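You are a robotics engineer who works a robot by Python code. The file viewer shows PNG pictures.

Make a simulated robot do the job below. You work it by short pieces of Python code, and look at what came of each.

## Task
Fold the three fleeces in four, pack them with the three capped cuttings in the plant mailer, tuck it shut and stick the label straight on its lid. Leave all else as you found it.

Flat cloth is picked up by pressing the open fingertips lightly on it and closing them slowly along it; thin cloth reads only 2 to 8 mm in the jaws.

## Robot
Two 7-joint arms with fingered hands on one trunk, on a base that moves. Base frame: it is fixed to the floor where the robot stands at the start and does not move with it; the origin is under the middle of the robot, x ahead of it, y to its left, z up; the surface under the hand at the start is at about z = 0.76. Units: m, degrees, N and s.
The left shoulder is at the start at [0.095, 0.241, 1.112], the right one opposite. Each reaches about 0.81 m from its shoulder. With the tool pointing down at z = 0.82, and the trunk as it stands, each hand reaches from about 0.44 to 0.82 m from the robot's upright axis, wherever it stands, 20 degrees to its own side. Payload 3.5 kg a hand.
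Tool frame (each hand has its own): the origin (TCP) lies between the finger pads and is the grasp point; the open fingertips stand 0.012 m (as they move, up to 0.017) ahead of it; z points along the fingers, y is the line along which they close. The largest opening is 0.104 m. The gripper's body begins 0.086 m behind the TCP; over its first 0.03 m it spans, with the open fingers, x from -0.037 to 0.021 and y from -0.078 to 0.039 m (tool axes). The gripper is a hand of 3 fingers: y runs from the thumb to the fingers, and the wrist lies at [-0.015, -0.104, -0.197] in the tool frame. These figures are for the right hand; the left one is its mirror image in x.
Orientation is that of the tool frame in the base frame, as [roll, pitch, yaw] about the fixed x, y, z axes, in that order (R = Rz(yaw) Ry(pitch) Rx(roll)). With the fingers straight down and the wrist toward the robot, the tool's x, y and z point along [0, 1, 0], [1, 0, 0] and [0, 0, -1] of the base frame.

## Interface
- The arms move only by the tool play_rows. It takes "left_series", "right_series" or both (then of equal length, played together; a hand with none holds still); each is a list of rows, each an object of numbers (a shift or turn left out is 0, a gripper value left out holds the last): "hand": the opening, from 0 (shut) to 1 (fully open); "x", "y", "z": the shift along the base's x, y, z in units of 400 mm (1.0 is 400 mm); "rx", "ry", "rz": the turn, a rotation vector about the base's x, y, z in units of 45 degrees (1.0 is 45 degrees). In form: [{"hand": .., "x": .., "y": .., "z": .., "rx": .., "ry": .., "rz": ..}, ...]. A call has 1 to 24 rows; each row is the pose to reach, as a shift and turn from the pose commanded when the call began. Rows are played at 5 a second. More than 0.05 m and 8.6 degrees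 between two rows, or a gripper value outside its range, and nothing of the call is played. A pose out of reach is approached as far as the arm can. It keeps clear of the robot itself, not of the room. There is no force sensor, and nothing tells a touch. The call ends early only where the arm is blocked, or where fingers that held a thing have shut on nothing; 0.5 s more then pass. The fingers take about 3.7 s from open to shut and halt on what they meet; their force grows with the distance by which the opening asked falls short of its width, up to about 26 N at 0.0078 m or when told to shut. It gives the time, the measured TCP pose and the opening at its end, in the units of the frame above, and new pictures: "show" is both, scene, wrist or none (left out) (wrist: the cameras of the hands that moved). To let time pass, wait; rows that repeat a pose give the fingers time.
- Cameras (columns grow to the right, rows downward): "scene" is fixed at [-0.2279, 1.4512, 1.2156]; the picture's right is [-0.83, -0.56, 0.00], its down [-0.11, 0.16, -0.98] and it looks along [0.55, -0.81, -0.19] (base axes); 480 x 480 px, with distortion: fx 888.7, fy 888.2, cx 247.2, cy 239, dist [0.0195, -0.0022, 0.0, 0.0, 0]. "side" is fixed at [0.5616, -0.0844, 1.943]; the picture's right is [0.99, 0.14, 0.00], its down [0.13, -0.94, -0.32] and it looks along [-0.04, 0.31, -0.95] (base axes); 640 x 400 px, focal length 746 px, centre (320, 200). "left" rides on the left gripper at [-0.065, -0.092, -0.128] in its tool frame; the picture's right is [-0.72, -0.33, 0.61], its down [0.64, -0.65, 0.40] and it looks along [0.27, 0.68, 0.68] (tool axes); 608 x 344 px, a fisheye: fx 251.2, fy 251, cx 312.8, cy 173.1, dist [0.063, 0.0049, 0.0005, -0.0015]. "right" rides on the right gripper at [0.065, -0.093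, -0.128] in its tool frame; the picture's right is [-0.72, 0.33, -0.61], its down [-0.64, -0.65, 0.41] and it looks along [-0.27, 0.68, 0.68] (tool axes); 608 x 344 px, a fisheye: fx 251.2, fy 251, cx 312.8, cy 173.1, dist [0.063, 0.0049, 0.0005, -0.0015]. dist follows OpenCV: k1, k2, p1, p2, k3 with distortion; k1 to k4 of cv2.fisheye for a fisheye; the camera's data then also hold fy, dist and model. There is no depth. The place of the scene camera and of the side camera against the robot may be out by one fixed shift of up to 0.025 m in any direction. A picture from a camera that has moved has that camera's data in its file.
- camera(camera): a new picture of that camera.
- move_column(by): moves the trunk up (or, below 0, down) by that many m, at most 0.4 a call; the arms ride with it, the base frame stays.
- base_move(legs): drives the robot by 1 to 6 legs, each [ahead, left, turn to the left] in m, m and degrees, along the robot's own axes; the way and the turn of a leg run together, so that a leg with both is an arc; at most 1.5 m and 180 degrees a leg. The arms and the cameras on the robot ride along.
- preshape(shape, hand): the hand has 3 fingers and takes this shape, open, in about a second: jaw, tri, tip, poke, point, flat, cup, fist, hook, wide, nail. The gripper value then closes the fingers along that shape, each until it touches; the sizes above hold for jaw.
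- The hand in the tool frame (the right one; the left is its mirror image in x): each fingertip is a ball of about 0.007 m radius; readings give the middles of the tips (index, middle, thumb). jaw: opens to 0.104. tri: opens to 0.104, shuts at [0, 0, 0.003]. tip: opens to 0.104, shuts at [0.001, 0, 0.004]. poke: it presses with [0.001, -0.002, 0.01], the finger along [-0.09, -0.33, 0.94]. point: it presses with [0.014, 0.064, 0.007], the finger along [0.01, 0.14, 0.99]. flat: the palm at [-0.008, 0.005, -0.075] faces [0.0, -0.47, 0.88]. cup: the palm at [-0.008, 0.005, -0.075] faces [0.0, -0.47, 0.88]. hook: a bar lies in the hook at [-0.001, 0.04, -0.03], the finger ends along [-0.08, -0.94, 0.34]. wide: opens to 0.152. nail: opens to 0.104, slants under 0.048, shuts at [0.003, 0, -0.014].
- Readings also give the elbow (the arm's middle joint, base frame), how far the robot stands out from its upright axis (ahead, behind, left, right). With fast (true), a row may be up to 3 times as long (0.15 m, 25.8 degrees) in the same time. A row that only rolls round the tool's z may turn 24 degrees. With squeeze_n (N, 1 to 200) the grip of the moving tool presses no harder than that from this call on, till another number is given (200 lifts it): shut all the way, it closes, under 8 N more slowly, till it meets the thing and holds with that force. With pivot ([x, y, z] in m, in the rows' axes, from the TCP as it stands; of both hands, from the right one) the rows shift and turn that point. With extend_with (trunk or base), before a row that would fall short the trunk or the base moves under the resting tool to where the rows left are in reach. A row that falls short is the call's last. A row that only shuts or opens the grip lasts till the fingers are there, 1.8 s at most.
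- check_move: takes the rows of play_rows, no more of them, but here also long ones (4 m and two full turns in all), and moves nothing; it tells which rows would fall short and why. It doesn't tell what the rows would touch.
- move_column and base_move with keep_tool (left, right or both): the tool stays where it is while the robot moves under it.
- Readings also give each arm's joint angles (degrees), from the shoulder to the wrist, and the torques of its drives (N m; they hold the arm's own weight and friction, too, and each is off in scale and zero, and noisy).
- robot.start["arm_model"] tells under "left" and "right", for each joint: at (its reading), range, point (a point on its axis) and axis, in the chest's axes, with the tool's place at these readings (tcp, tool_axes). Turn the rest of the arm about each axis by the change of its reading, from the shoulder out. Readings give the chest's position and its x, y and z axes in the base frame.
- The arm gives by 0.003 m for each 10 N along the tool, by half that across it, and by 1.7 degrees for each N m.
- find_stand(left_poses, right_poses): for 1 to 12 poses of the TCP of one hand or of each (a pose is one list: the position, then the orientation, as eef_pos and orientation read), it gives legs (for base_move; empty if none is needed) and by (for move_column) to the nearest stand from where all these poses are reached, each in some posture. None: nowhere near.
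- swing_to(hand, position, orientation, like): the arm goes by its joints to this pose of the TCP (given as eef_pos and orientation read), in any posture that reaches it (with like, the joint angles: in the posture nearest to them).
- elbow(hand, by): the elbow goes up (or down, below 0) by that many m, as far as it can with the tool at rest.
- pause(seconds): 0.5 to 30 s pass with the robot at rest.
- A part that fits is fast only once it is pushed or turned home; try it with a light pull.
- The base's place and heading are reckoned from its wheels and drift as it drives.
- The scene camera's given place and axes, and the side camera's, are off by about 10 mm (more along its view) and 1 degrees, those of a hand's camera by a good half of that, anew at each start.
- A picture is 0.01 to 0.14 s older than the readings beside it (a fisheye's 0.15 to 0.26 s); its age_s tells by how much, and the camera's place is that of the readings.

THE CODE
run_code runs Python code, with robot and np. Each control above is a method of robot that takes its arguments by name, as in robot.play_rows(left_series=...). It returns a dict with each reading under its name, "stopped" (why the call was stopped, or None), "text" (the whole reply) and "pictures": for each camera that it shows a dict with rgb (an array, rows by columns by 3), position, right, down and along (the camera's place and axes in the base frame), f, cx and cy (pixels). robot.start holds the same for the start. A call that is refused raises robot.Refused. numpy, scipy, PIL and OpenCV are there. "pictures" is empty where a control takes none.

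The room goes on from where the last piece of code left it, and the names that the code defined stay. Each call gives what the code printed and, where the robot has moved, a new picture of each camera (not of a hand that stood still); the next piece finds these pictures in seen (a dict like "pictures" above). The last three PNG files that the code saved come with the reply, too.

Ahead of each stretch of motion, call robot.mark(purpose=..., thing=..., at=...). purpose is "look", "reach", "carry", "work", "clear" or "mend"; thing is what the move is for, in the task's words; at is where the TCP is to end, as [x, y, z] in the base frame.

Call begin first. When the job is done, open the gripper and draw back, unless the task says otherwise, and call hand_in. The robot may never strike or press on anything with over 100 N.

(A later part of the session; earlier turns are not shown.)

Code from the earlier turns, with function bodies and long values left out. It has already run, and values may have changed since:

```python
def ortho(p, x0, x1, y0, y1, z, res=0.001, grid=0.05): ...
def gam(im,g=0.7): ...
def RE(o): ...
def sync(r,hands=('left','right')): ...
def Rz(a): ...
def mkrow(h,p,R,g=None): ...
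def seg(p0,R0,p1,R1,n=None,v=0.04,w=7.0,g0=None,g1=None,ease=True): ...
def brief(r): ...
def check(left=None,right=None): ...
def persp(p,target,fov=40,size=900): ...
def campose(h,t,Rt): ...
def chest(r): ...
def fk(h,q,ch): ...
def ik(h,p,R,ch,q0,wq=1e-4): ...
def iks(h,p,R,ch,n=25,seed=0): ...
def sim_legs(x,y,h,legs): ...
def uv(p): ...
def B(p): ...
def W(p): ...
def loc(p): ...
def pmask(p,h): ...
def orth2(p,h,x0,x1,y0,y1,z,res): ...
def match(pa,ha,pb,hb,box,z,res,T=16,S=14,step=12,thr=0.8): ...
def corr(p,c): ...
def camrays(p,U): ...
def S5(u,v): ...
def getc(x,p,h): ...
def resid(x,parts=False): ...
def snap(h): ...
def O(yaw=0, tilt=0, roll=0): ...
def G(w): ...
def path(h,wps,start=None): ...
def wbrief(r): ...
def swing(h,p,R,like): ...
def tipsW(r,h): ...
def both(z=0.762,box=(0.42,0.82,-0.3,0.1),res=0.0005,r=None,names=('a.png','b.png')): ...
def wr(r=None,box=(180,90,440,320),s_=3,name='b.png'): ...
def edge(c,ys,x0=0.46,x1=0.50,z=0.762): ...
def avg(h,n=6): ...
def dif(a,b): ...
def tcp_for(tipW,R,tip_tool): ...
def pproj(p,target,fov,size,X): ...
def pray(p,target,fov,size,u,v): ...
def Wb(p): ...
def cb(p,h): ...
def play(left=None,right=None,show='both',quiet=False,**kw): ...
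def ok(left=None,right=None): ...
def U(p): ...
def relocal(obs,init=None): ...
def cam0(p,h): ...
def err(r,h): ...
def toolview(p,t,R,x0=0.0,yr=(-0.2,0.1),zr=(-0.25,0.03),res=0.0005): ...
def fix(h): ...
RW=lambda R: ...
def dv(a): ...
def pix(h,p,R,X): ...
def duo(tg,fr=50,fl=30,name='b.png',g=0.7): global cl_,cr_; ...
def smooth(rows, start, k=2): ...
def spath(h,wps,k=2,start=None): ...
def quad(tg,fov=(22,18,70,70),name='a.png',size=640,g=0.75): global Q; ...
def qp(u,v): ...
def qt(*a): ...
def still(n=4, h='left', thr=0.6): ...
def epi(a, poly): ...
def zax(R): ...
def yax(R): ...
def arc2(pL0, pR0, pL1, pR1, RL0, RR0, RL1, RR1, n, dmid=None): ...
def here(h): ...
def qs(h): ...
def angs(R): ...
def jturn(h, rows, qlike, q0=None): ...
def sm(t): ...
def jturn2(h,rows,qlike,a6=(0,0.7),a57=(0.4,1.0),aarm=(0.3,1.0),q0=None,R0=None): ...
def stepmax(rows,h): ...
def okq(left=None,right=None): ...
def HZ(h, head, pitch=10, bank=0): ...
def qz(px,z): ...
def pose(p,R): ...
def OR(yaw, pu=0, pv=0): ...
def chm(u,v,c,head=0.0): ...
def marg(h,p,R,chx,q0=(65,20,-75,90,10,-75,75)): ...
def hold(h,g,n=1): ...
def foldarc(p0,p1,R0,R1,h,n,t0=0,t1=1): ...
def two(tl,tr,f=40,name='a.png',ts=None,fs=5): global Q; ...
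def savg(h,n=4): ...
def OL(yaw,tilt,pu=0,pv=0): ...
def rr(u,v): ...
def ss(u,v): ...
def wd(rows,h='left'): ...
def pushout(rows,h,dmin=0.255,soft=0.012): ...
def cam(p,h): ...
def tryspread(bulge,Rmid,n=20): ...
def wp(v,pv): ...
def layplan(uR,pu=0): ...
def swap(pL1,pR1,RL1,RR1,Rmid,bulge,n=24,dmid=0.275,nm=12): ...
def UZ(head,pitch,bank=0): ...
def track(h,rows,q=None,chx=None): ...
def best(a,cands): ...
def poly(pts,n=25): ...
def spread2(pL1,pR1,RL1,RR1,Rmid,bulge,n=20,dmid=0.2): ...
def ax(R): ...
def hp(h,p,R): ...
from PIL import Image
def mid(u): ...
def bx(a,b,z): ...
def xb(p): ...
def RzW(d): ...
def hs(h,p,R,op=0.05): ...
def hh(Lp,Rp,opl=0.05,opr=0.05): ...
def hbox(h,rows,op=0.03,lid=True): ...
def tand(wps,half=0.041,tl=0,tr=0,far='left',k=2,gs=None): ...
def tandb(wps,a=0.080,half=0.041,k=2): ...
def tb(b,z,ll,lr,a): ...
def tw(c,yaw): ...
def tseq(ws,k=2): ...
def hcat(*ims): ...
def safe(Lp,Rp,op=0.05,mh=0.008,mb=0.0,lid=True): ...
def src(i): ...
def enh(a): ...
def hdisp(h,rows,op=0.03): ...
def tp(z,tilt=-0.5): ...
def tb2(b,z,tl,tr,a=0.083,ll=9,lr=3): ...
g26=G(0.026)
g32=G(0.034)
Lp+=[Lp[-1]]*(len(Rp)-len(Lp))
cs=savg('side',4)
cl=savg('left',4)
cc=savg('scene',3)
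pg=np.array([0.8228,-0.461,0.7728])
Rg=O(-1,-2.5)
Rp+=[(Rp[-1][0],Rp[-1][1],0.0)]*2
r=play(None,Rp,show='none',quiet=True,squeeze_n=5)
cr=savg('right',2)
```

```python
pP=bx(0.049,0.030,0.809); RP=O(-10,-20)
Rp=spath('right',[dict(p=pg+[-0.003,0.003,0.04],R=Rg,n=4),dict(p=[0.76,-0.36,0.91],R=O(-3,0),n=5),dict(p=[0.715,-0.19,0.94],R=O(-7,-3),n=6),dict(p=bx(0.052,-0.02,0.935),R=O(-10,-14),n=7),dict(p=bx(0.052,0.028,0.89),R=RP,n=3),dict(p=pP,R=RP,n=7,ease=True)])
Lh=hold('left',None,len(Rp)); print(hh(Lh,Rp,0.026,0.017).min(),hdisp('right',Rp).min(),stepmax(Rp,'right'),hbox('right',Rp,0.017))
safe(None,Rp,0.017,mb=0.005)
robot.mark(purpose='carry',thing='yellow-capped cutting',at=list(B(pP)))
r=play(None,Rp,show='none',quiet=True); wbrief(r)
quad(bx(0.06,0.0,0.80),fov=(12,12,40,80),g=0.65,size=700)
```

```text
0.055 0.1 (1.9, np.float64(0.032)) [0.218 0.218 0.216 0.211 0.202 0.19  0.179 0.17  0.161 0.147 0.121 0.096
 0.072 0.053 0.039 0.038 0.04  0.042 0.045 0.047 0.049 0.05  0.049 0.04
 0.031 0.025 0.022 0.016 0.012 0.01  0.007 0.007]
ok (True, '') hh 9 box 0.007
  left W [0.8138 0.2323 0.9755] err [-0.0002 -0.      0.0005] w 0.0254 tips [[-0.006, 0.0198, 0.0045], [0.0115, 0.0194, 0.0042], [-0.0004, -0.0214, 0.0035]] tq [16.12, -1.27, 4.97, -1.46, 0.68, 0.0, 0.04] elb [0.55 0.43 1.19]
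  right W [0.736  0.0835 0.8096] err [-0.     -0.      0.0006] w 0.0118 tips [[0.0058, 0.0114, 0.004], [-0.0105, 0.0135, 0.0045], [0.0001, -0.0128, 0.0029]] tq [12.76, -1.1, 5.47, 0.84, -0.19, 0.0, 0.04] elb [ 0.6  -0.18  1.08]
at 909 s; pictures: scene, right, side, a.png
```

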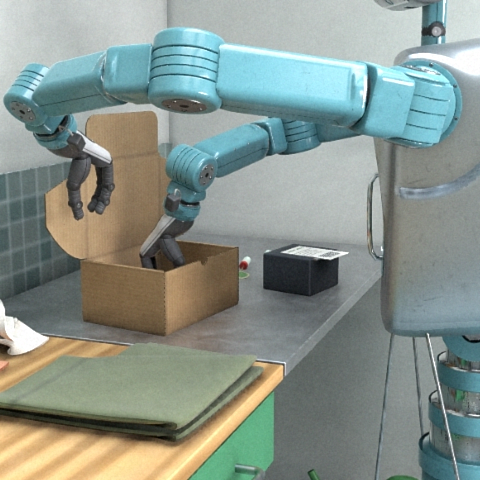

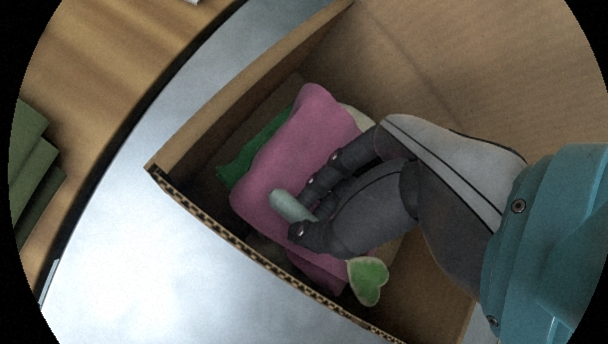

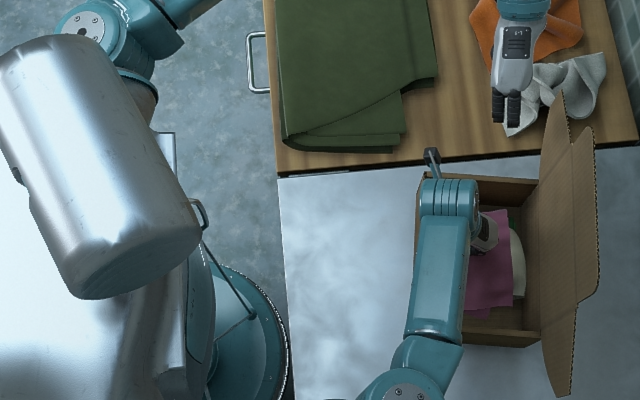

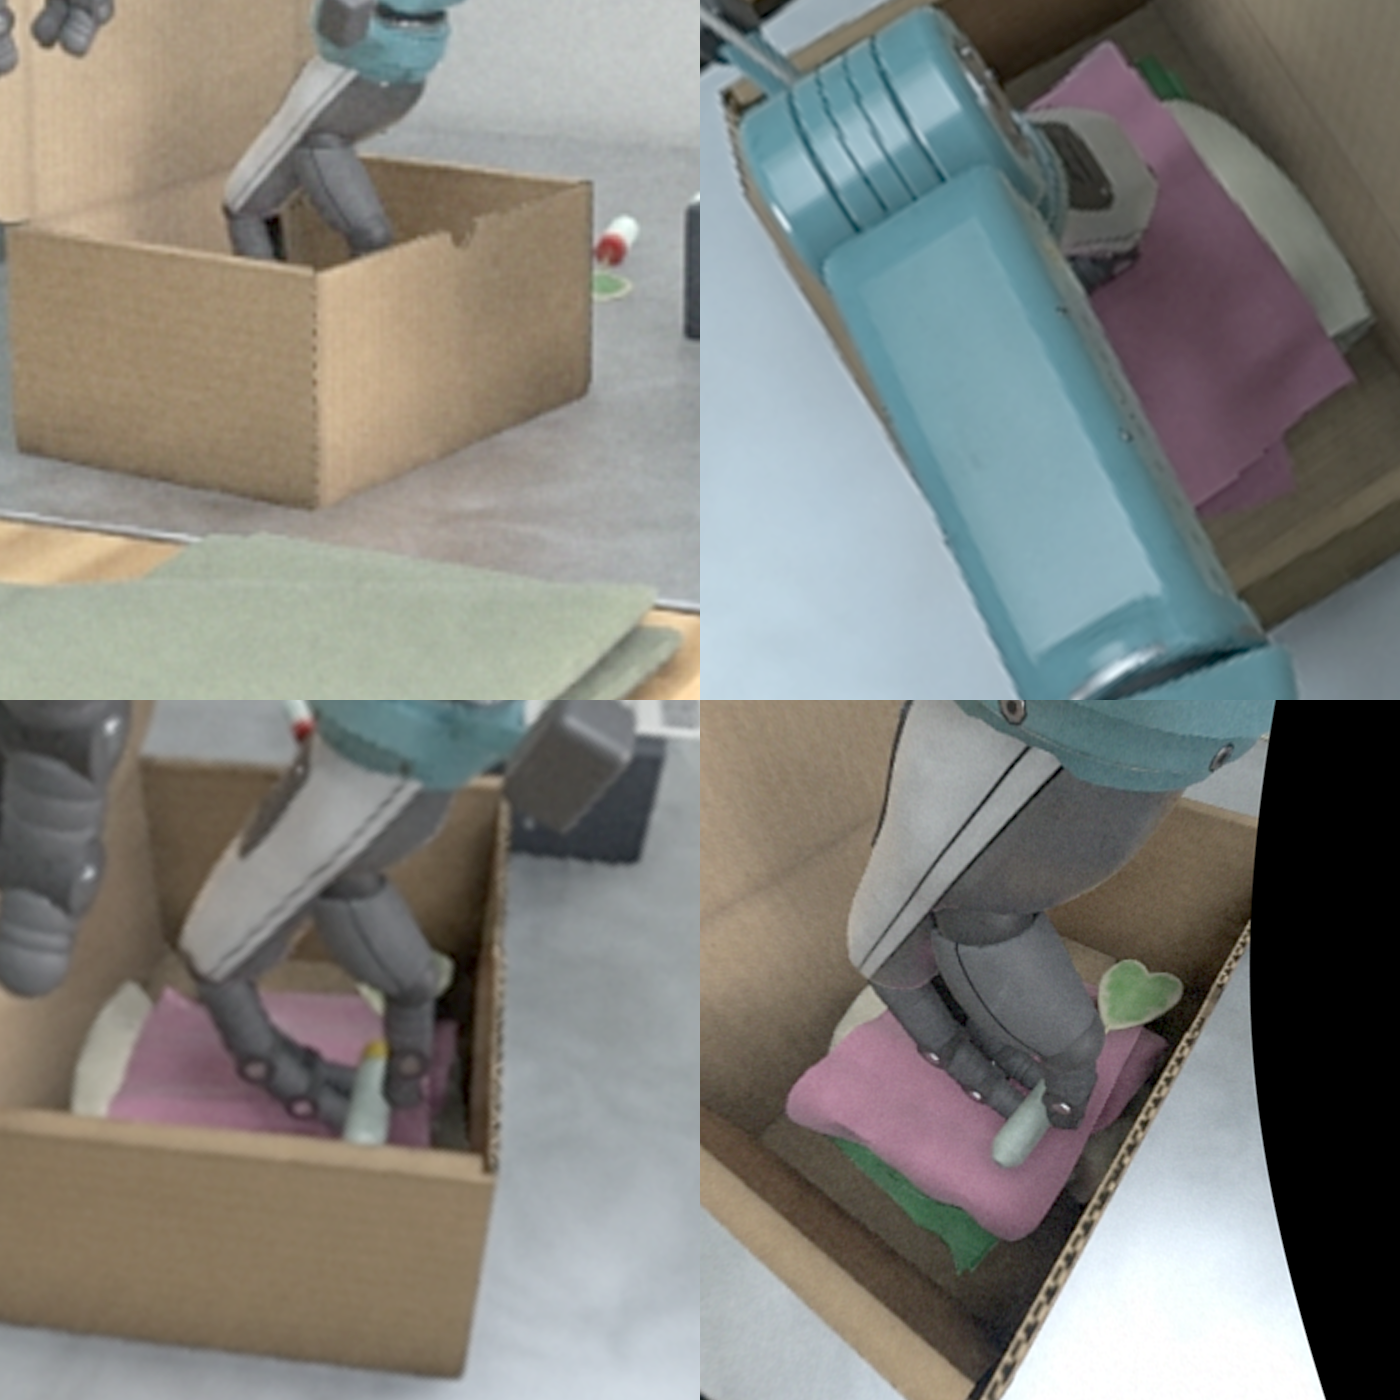

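```python
g27=G(0.027); g34=G(0.034)
pP2=bx(0.052,0.030,0.8035)
Rp=path('right',[dict(p=pP2,R=RP,n=2),dict(p=pP2,n=4,g0=G(0.012),g1=g27,ease=False)])
Rp+=spath('right',[dict(p=bx(0.058,0.03,0.85),R=O(-10,-18),n=4,g0=g27,g1=g27),dict(p=bx(0.058,0.015,0.915),R=O(-8,-10),n=3),dict(p=[0.70,-0.12,0.94],R=O(18,-3),n=6,g0=g27,g1=g34),dict(p=[0.705,-0.33,0.91],R=O(55,-4),n=7),dict(p=[0.722,-0.455,0.835],R=O(78,-6),n=6,ease=True)],start=Rp[-1],k=1)
Lh=hold('left',None,len(Rp)); print(hh(Lh,Rp,0.026,0.03).min(),hdisp('right',Rp).min(),stepmax(Rp,'right'),wd(Rp,'right').max(),track('right',Rp)[-1])
safe(None,Rp,0.027,mb=0.004)
robot.mark(purpose='clear',thing='yellow-capped cutting',at=list(B(bx(0.058,0.015,0.915))))
r=play(None,Rp[:13],show='none',quiet=True)
robot.mark(purpose='reach',thing='blue-capped cutting',at=list(B([0.725,-0.465,0.773])))
r=play(None,Rp[13:],show='none',quiet=True); wbrief(r)
cr=savg('right',4); cs=savg('side',4); cl=savg('left',4)
Image.fromarray(gam(ortho(cr,0.56,0.84,-0.56,-0.22,0.7685,0.0004,0.02),0.8)).save('a.png')
Image.fromarray(np.hstack([gam(ortho(cs,0.64,0.90,-0.11,0.20,0.80,0.0004,0.02),0.65),gam(persp(cl,bx(0.08,0,0.79),40,650),0.7)])).save('b.png')
```

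```text
0.055 0.088 (5.3, np.float64(0.032)) 0.538 (array([ 86.8802,  64.5031, -92.3261,  56.7739, 125.223 , -74.958 ,
       -94.1598]), np.float64(3.6135370751266133e-06), array([ 0.4563, -0.4753,  1.1125]), array([ 0.7194, -0.5396,  1.042 ]))
ok (True, '') hh 9 box 0.006
  left W [0.8137 0.2324 0.9757] err [-0.0004  0.0001  0.0007] w 0.0254 tips [[-0.006, 0.0198, 0.0045], [0.0115, 0.0194, 0.0042], [-0.0004, -0.0214, 0.0035]] tq [15.58, -1.54, 5.01, -1.57, 0.69, 0.0, 0.04] elb [0.55 0.43 1.19]
  right W [ 0.7216 -0.4549  0.8356] err [-0.0004 -0.      0.0006] w 0.0339 tips [[0.0062, 0.0235, 0.0043], [-0.0115, 0.0237, 0.0038], [0.0001, -0.0248, 0.0027]] tq [10.21, 2.51, 4.76, 0.23, 0.5, -0.1, 0.03] elb [ 0.46 -0.48  1.11]
at 917 s; pictures: scene, right, side, a.png, b.png
```

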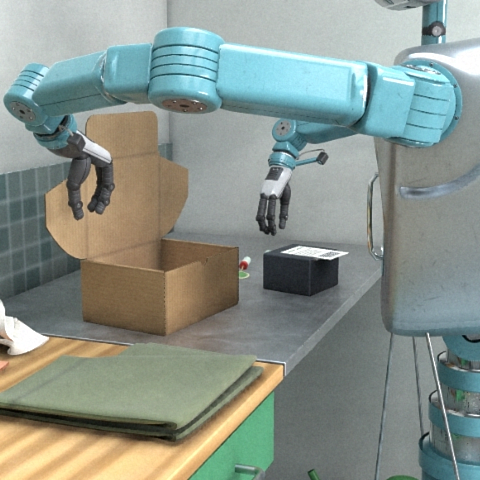

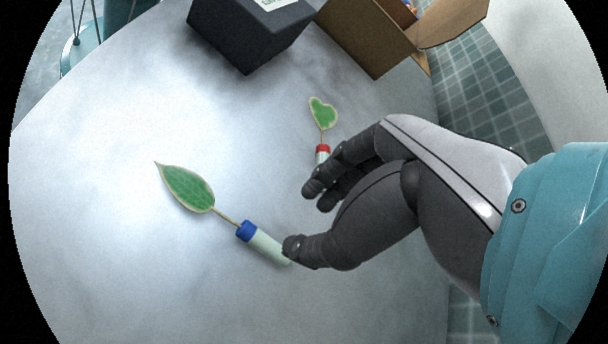

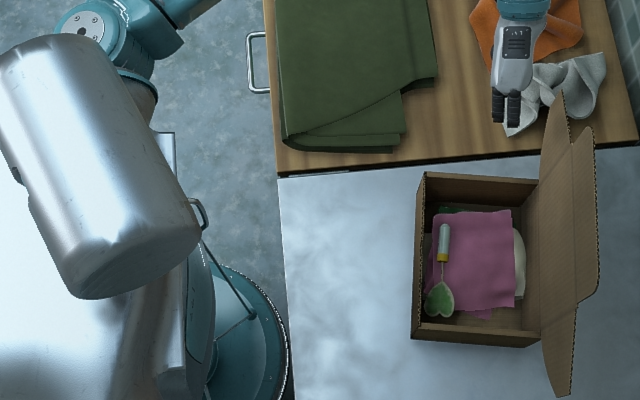

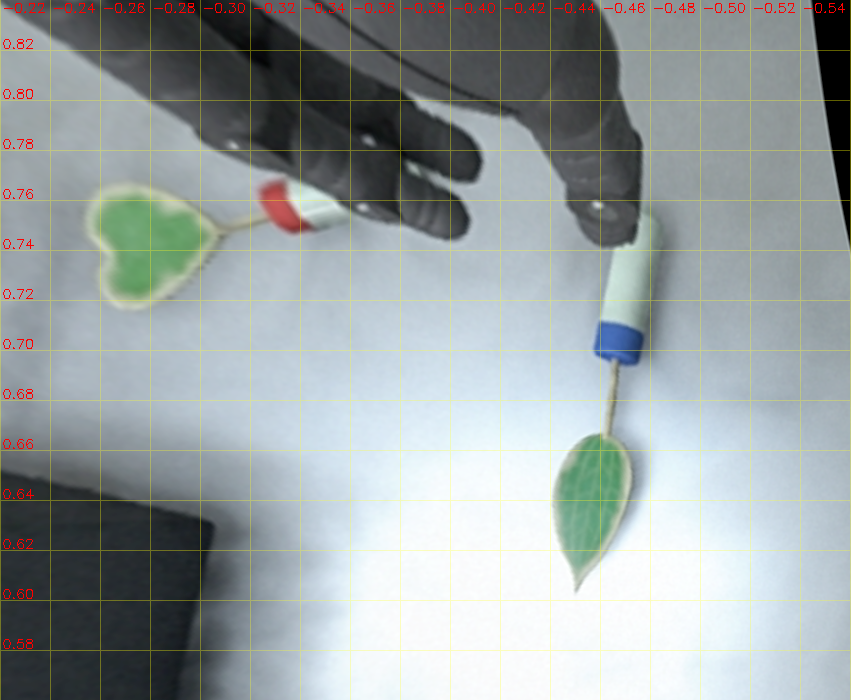

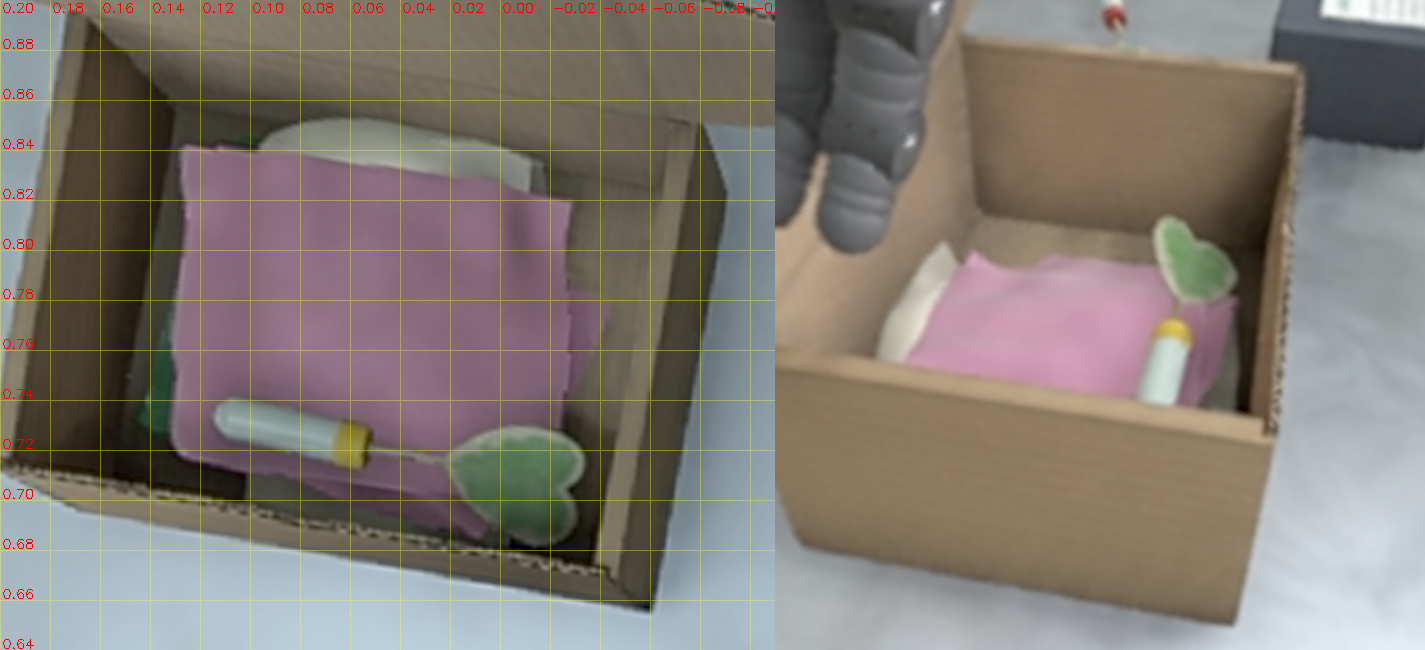

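```python
pg=np.array([0.7245,-0.4715,0.7728]); Rg=O(79.5,-1.5)
Rp=spath('right',[dict(p=pg+[0,0,0.028],R=O(79.5,-2),n=4),dict(p=pg+[0,0,0.0012],R=Rg,n=4,ease=True)],k=1)
print(track('right',Rp)[-1],wd(Rp,'right').max()); safe(None,Rp)
robot.mark(purpose='reach',thing='blue-capped cutting',at=list(B(pg)))
r=play(None,Rp,show='none',quiet=True); print(tipsW(r,'right'))
cr=savg('right',2); a=gam(persp(cr,pg,50,700),0.8)
Rp=path('right',[dict(p=pg,R=Rg,n=3,g0=G(0.033),g1=G(0.022),ease=False)]); Rp+=[(Rp[-1][0],Rp[-1][1],0.0)]*2
if not r.get('bad') and tipsW(r,'right')[:,2].max()<0.775:
    r=play(None,Rp,show='none',quiet=True,squeeze_n=5); wbrief(r); print(tipsW(r,'right'))
cr=savg('right',2)
Image.fromarray(np.hstack([a,gam(persp(cr,pg,50,700),0.8)])).save('a.png')
```

```text
(array([  76.9547,   52.0153,  -89.5113,   28.3393,  133.9162,  -81.2293,
       -113.6954]), np.float64(2.39965184115768e-06), array([ 0.496 , -0.4352,  1.0683]), array([ 0.7212, -0.5718,  0.9739])) 0.576
ok (True, '') hh 9 box 0.243
[[ 0.7225 -0.4475  0.7696]
 [ 0.7399 -0.4505  0.7701]
 [ 0.7197 -0.4961  0.7724]]
  left W [0.8138 0.2323 0.9755] err [-0.0002 -0.      0.0005] w 0.0254 tips [[-0.006, 0.0198, 0.0045], [0.0115, 0.0194, 0.0042], [-0.0004, -0.0214, 0.0035]] tq [16.09, -1.17, 4.94, -1.36, 0.67, -0.01, 0.05] elb [0.55 0.43 1.19]
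  right W [ 0.7245 -0.4714  0.773 ] err [-0.      0.0001  0.0002] w 0.0135 tips [[0.0057, 0.0134, 0.005], [-0.0112, 0.0143, 0.0043], [-0.0002, -0.0143, 0.0029]] tq [9.99, 4.16, 3.15, -0.06, 0.52, -0.35, 0.03] elb [ 0.5  -0.43  1.07]
[[ 0.7213 -0.4573  0.7677]
 [ 0.7381 -0.4595  0.7683]
 [ 0.722  -0.4855  0.7704]]
at 922 s; pictures: scene, right, side, a.png
```

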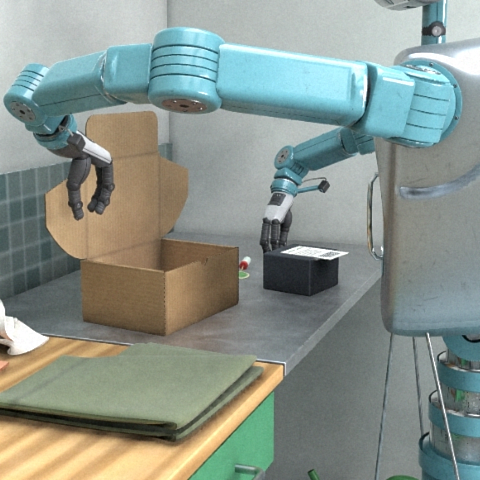

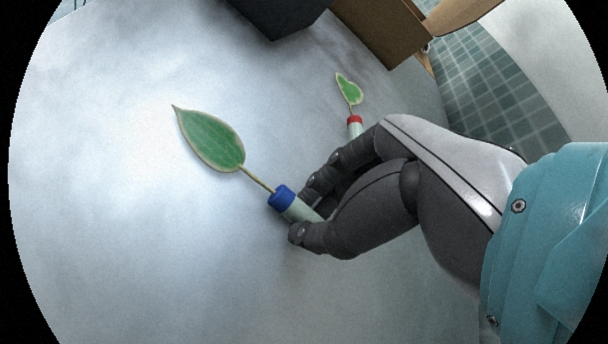

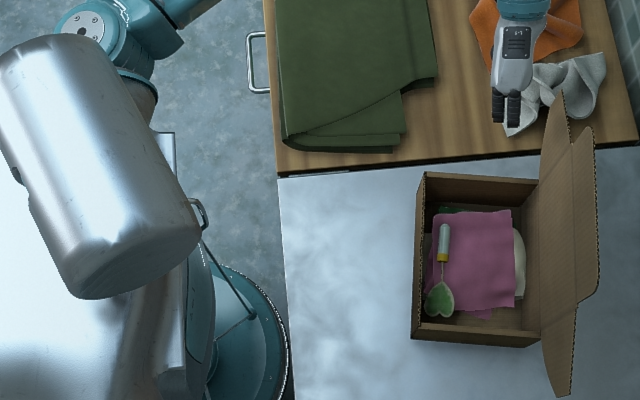

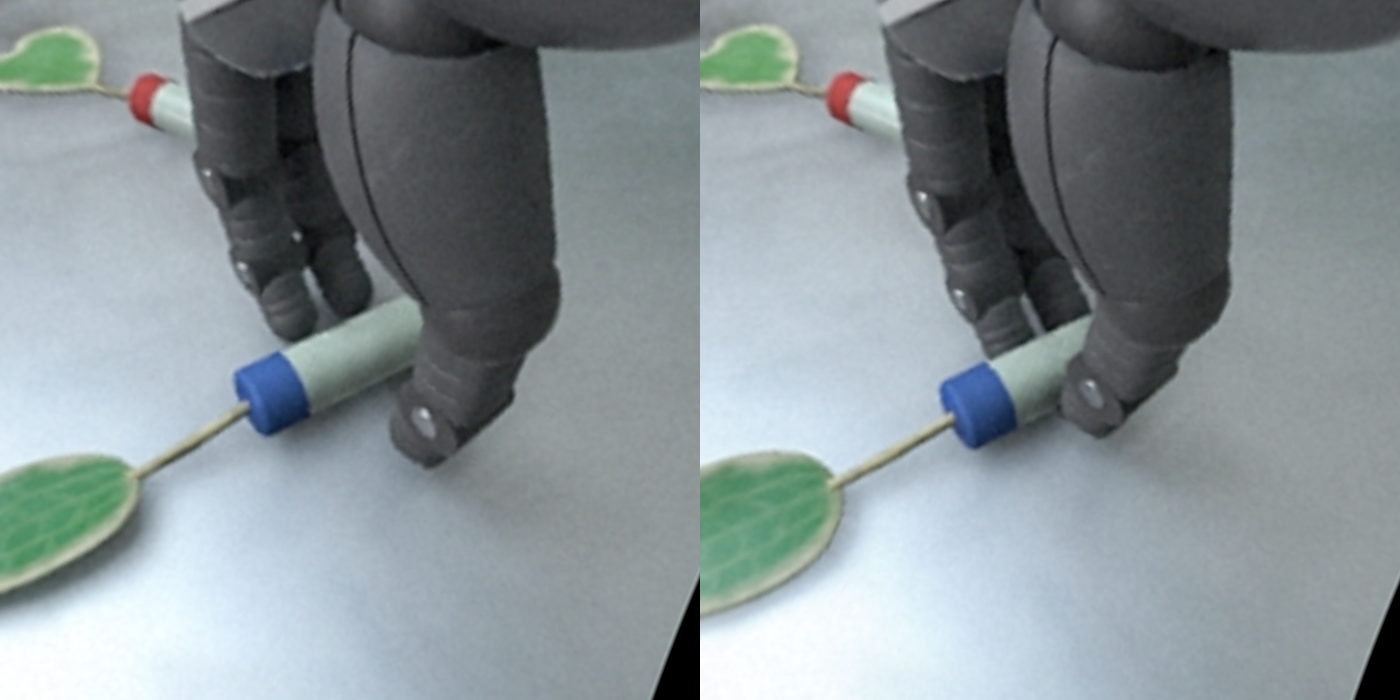

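```python
pP=bx(0.087,-0.036,0.8045); RP=O(-10,-1.5)
Rp=spath('right',[dict(p=pg+[0,0.008,0.05],R=O(78,-1.5),n=4),dict(p=[0.715,-0.39,0.905],R=O(58,-1),n=5),dict(p=[0.705,-0.20,0.935],R=O(15,-1),n=7),dict(p=bx(0.07,-0.06,0.93),R=O(-8,-1.5),n=6),dict(p=bx(0.087,-0.036,0.885),R=RP,n=3),dict(p=pP,R=RP,n=7,ease=True)])
Lh=hold('left',None,len(Rp)); print(hh(Lh,Rp,0.026,0.017).min(),hdisp('right',Rp).min(),stepmax(Rp,'right'),hbox('right',Rp,0.017).min())
safe(None,Rp,0.017,mb=0.005)
robot.mark(purpose='carry',thing='blue-capped cutting',at=list(B(pP)))
r=play(None,Rp,show='none',quiet=True); wbrief(r)
quad(bx(0.08,0.0,0.80),fov=(12,12,40,80),g=0.65,size=700)
```

```text
0.111 0.092 (6.1, np.float64(0.032)) 0.025
ok (True, '') hh 9 box 0.025
  left W [0.8137 0.2323 0.9756] err [-0.0003 -0.      0.0006] w 0.0254 tips [[-0.006, 0.0198, 0.0045], [0.0115, 0.0194, 0.0042], [-0.0004, -0.0214, 0.0035]] tq [15.79, -1.48, 4.94, -1.4, 0.68, -0.01, 0.05] elb [0.55 0.43 1.19]
  right W [0.7621 0.0125 0.8053] err [-0.0001  0.0005  0.0008] w 0.0111 tips [[0.0066, 0.0146, 0.0036], [-0.0112, 0.0143, 0.0043], [0.0002, -0.0144, 0.0031]] tq [12.11, -0.48, 5.58, 0.98, -0.46, -0.05, 0.03] elb [ 0.6  -0.25  1.08]
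at 929 s; pictures: scene, right, side, a.png
```

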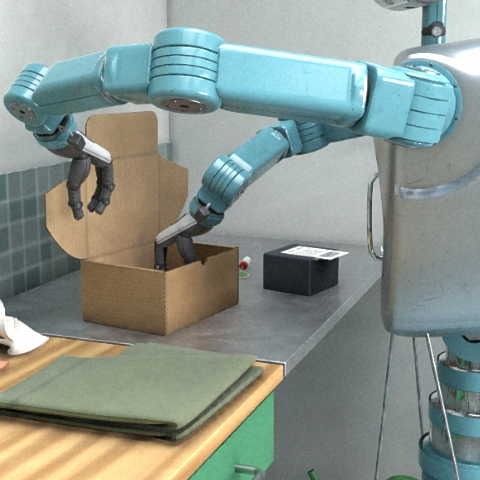

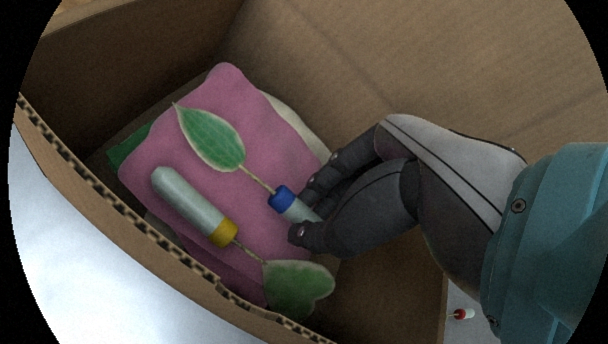

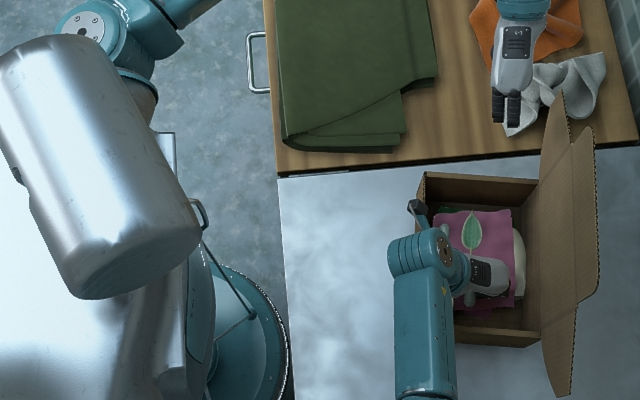

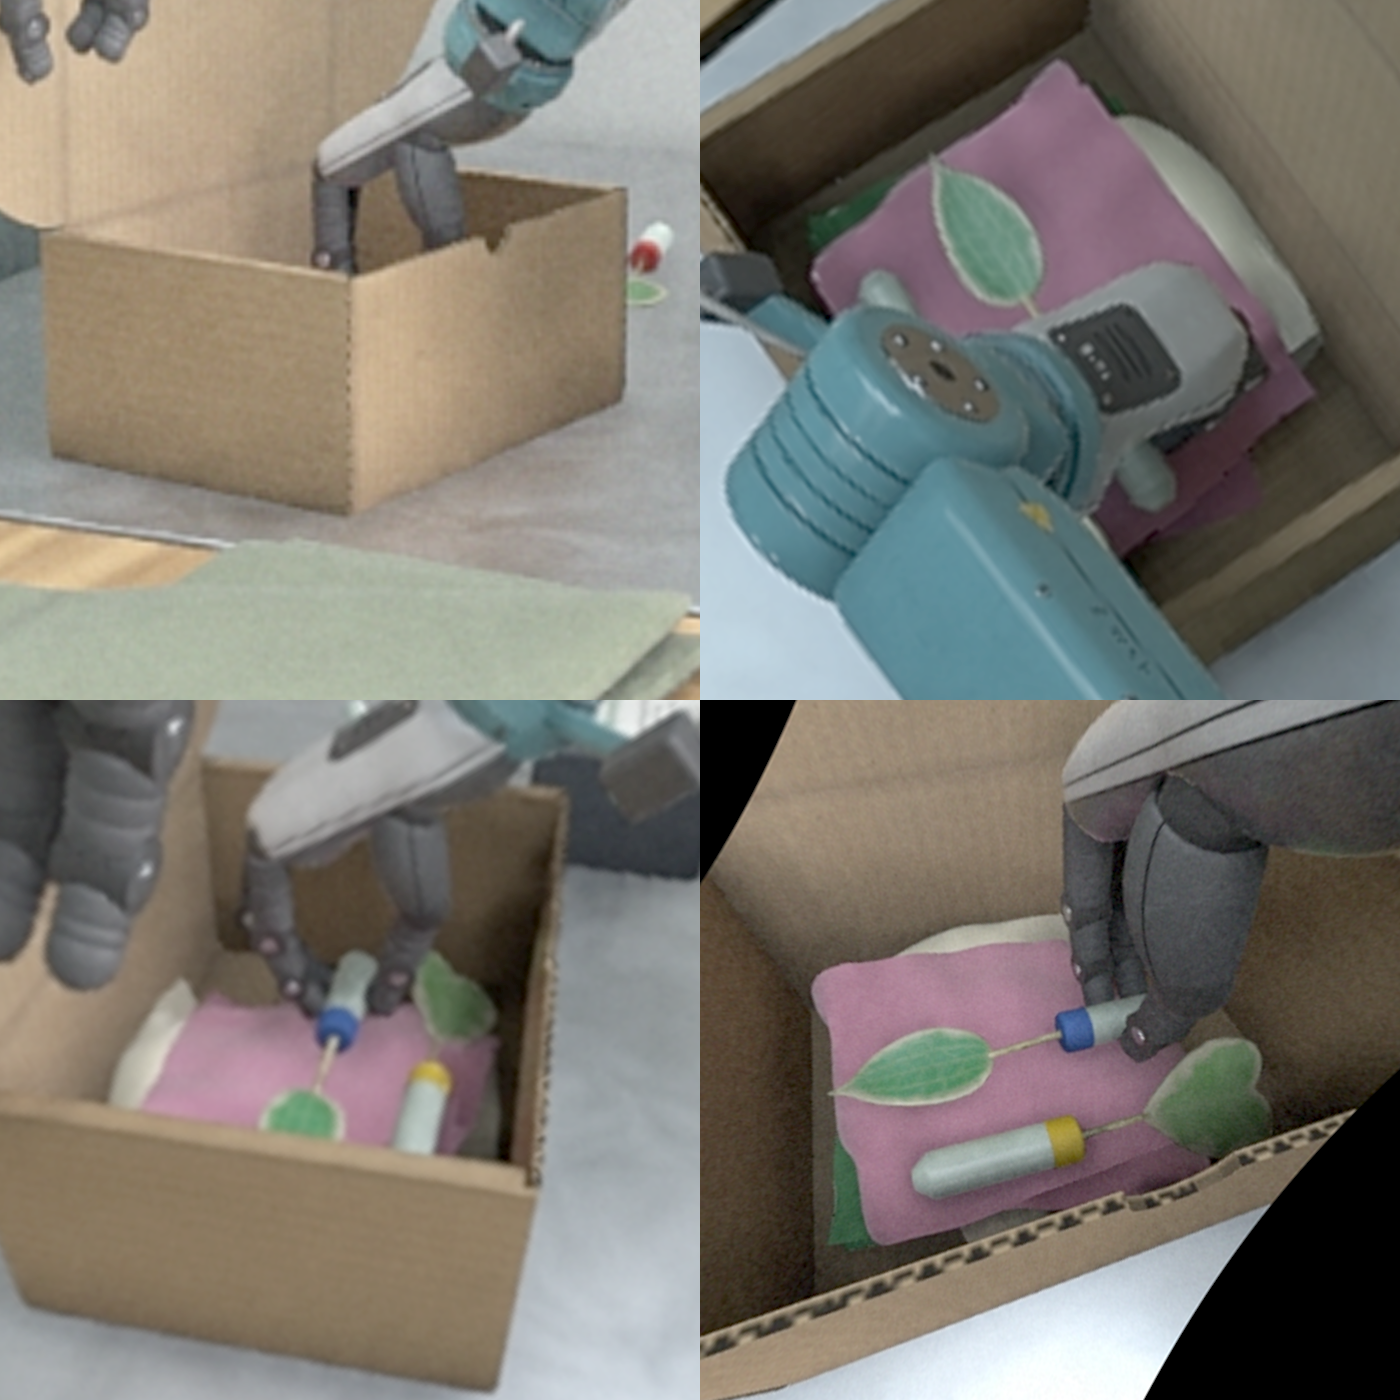

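```python
pP2=bx(0.083,-0.034,0.7975)
Rp=path('right',[dict(p=pP2,R=RP,n=2),dict(p=bx(0.085,-0.034,0.7975),n=4,g0=G(0.012),g1=G(0.026),ease=False)])
pg=np.array([0.7605,-0.357,0.7728]); Rg=O(10,1)
Rp+=spath('right',[dict(p=bx(0.085,-0.034,0.85),R=RP,n=4,g0=G(0.026),g1=G(0.026)),dict(p=bx(0.072,-0.05,0.915),R=O(-8,0),n=3),dict(p=[0.705,-0.17,0.925],R=O(0,1),n=5,g0=G(0.026),g1=g34),dict(p=[0.735,-0.32,0.875],R=O(8,1),n=5),dict(p=pg+[0,0,0.045],R=Rg,n=4,ease=True)],start=Rp[-1],k=1)
print(hdisp('right',Rp).min(),stepmax(Rp,'right'))
safe(None,Rp,0.034,mb=0.004)
robot.mark(purpose='clear',thing='blue-capped cutting',at=list(B(bx(0.072,-0.05,0.915))))
r=play(None,Rp[:13],show='none',quiet=True)
robot.mark(purpose='reach',thing='red-capped cutting',at=list(B(pg)))
r=play(None,Rp[13:],show='none',quiet=True); wbrief(r)
cr=savg('right',4); cs=savg('side',4); cl=savg('left',4)
Image.fromarray(np.hstack([gam(ortho(cs,0.64,0.90,-0.11,0.20,0.80,0.0004,0.02),0.65),gam(ortho(cr,0.64,0.90,-0.44,-0.22,0.7685,0.0004,0.02),0.8),gam(persp(cl,bx(0.08,0,0.79),40,650),0.7)[:, :550]])).save('b.png')
for a,z,t in ((0.118,0.799,8),(0.118,0.799,14),(0.122,0.799,12),(0.122,0.799,17)):
    x=[(B(bx(a,-0.034,z)),O(-10,t),None)]; print(a,t,hbox('right',x,0.017),hbox('right',x,0.026))
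```

```text
0.074 (1.6, np.float64(0.035))
ok (True, '') hh 9 box 0.022
  left W [0.814  0.2321 0.9753] err [-0.     -0.0001  0.0003] w 0.0254 tips [[-0.006, 0.0198, 0.0045], [0.0115, 0.0194, 0.0042], [-0.0004, -0.0214, 0.0035]] tq [15.9, -1.37, 5.0, -1.58, 0.68, 0.01, 0.05] elb [0.55 0.43 1.19]
  right W [ 0.7606 -0.3572  0.8181] err [ 0.0002 -0.0002  0.0003] w 0.0307 tips [[0.0055, 0.0245, 0.005], [-0.0101, 0.0247, 0.004], [-0.0006, -0.0253, 0.0028]] tq [8.69, 0.53, 6.43, 0.84, -0.05, 0.42, 0.04] elb [ 0.42 -0.49  1.12]
0.118 8 [0.001] [-0.001]
0.118 14 [0.005] [0.003]
0.122 12 [-0.] [-0.003]
0.122 17 [0.001] [0.001]
at 937 s; pictures: scene, right, side, b.png
```

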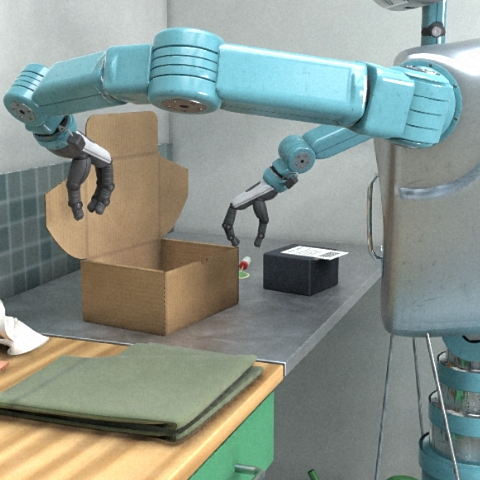

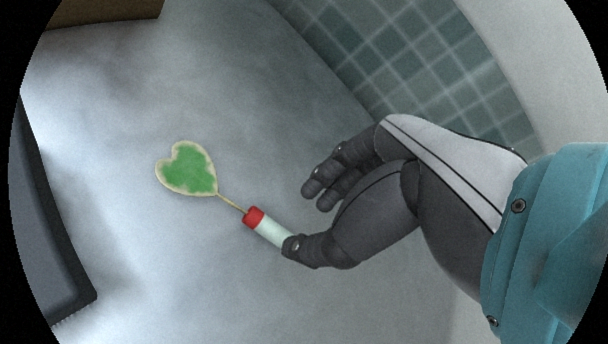

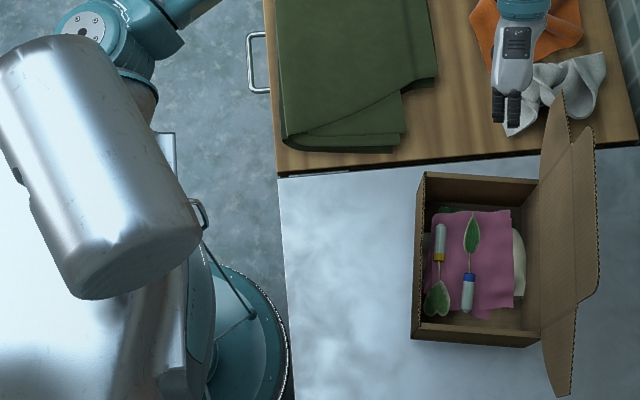

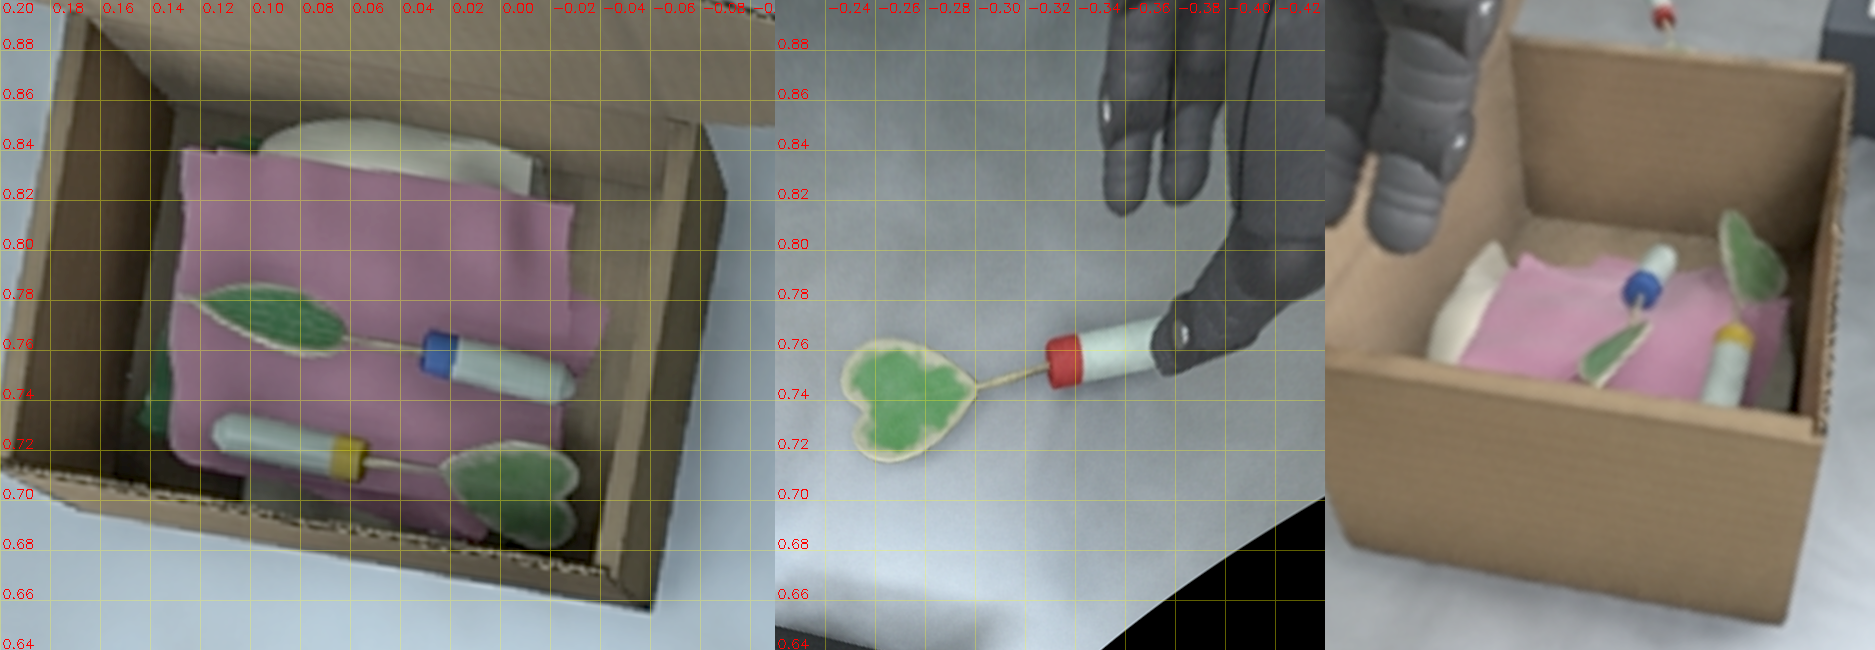

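```python
pg=np.array([0.7602,-0.359,0.7732]); Rg=O(11,3)
Rp=path('right',[dict(p=pg+[0,0,0.0012],R=Rg,n=5,g1=g34),dict(p=pg,R=Rg,n=3,g0=G(0.033),g1=G(0.022),ease=False)]); Rp+=[(Rp[-1][0],Rp[-1][1],0.0)]*2
safe(None,Rp)
r=play(None,Rp,show='none',quiet=True,squeeze_n=5); wbrief(r); print(tipsW(r,'right'))
cr=savg('right',2); a_=gam(persp(cr,pg,50,700),0.8); Image.fromarray(a_).save('b.png')
assert 0.009<r['right_width']<0.02
pP=bx(0.113,-0.030,0.806); RP=O(-10,10)
Rp=spath('right',[dict(p=pg+[-0.003,0.002,0.05],R=Rg,n=4),dict(p=[0.715,-0.31,0.915],R=O(6,4),n=5),dict(p=[0.70,-0.16,0.935],R=O(-3,6),n=5),dict(p=bx(0.085,-0.05,0.93),R=O(-10,9),n=6),dict(p=bx(0.108,-0.03,0.885),R=RP,n=3),dict(p=pP,R=RP,n=7,ease=True)])
print(hdisp('right',Rp).min(),hbox('right',Rp,0.017))
safe(None,Rp,0.017,mb=0.004)
robot.mark(purpose='carry',thing='red-capped cutting',at=list(B(pP)))
r=play(None,Rp,show='none',quiet=True); wbrief(r)
quad(bx(0.08,0.0,0.80),fov=(12,12,40,80),g=0.65,size=700)
```

```text
ok (True, '') hh 9 box 0.162
  left W [0.8139 0.2323 0.9752] err [-0.0001 -0.      0.0002] w 0.0254 tips [[-0.006, 0.0198, 0.0045], [0.0115, 0.0194, 0.0042], [-0.0004, -0.0214, 0.0035]] tq [16.09, -1.28, 5.0, -1.32, 0.68, -0.02, 0.05] elb [0.55 0.43 1.19]
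  right W [ 0.76   -0.359   0.7735] err [-0.0002 -0.0001  0.0003] w 0.0209 tips [[0.0056, 0.0152, 0.0023], [-0.0112, 0.0168, 0.0028], [0.0001, -0.0135, 0.0018]] tq [8.67, 2.88, 5.91, 0.72, 0.06, 0.44, 0.04] elb [ 0.43 -0.49  1.11]
[[ 0.7739 -0.3506  0.772 ]
 [ 0.7787 -0.3668  0.7715]
 [ 0.7468 -0.3615  0.771 ]]
Traceback (most recent call last):
  File "code398", line 6, in <module>
    assert 0.009<r['right_width']<0.02
           ^^^^^^^^^^^^^^^^^^^^^^^^^^^
AssertionError
at 940 s; pictures: scene, right, side, b.png
```

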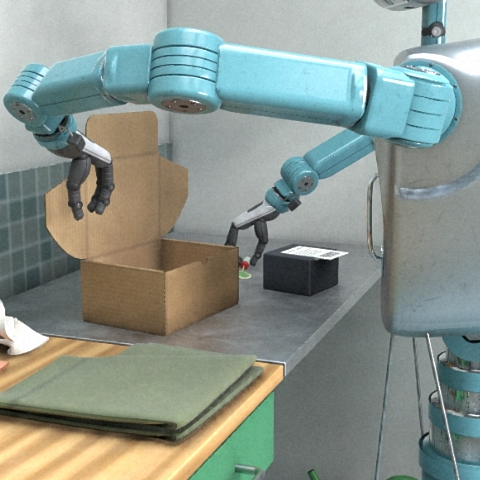

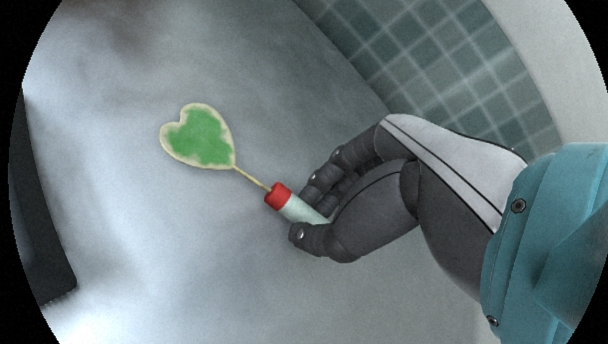

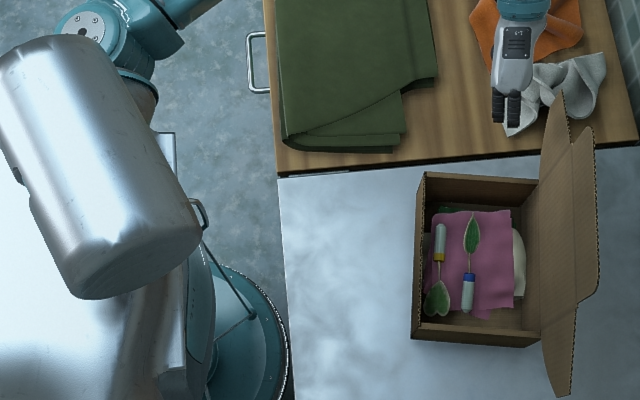

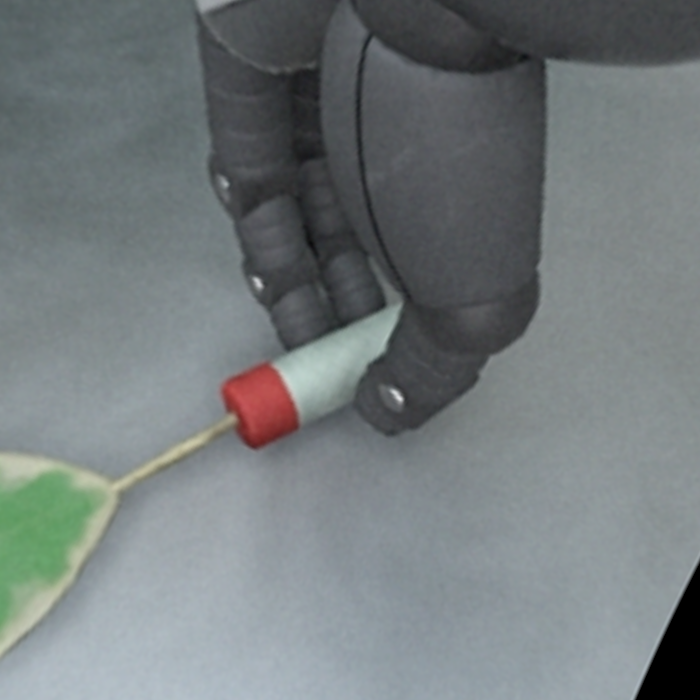

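```python
pP=bx(0.113,-0.030,0.807); RP=O(-10,10)
Rp=spath('right',[dict(p=pg+[-0.003,0.002,0.05],R=Rg,n=5),dict(p=[0.715,-0.31,0.915],R=O(6,4),n=5),dict(p=[0.70,-0.16,0.935],R=O(-3,6),n=5),dict(p=bx(0.085,-0.05,0.93),R=O(-10,9),n=6),dict(p=bx(0.108,-0.03,0.885),R=RP,n=3),dict(p=pP,R=RP,n=7,ease=True)])
safe(None,Rp,0.017,mb=0.004); Rall=Rp
robot.mark(purpose='carry',thing='red-capped cutting',at=list(B(pP)))
r=play(None,Rall[:2],show='none',quiet=True); wbrief(r)
cr=savg('right',2); Image.fromarray(gam(persp(cr,here('right'),50,700),0.8)).save('b.png')
```

```text
ok (True, '') hh 9 box 0.007
  left W [0.8139 0.2323 0.9752] err [-0.0001 -0.      0.0002] w 0.0254 tips [[-0.006, 0.0198, 0.0045], [0.0115, 0.0194, 0.0042], [-0.0004, -0.0214, 0.0035]] tq [16.04, -1.27, 4.93, -1.36, 0.66, -0.01, 0.06] elb [0.55 0.43 1.19]
  right W [ 0.7585 -0.3583  0.7936] err [-0.0004 -0.0002  0.0004] w 0.0197 tips [[0.0056, 0.0152, 0.0023], [-0.0108, 0.0156, 0.0026], [0.0, -0.0131, 0.0018]] tq [8.99, 1.21, 6.16, 0.52, 0.08, 0.48, 0.05] elb [ 0.42 -0.49  1.12]
at 941 s; pictures: scene, right, side, b.png
```

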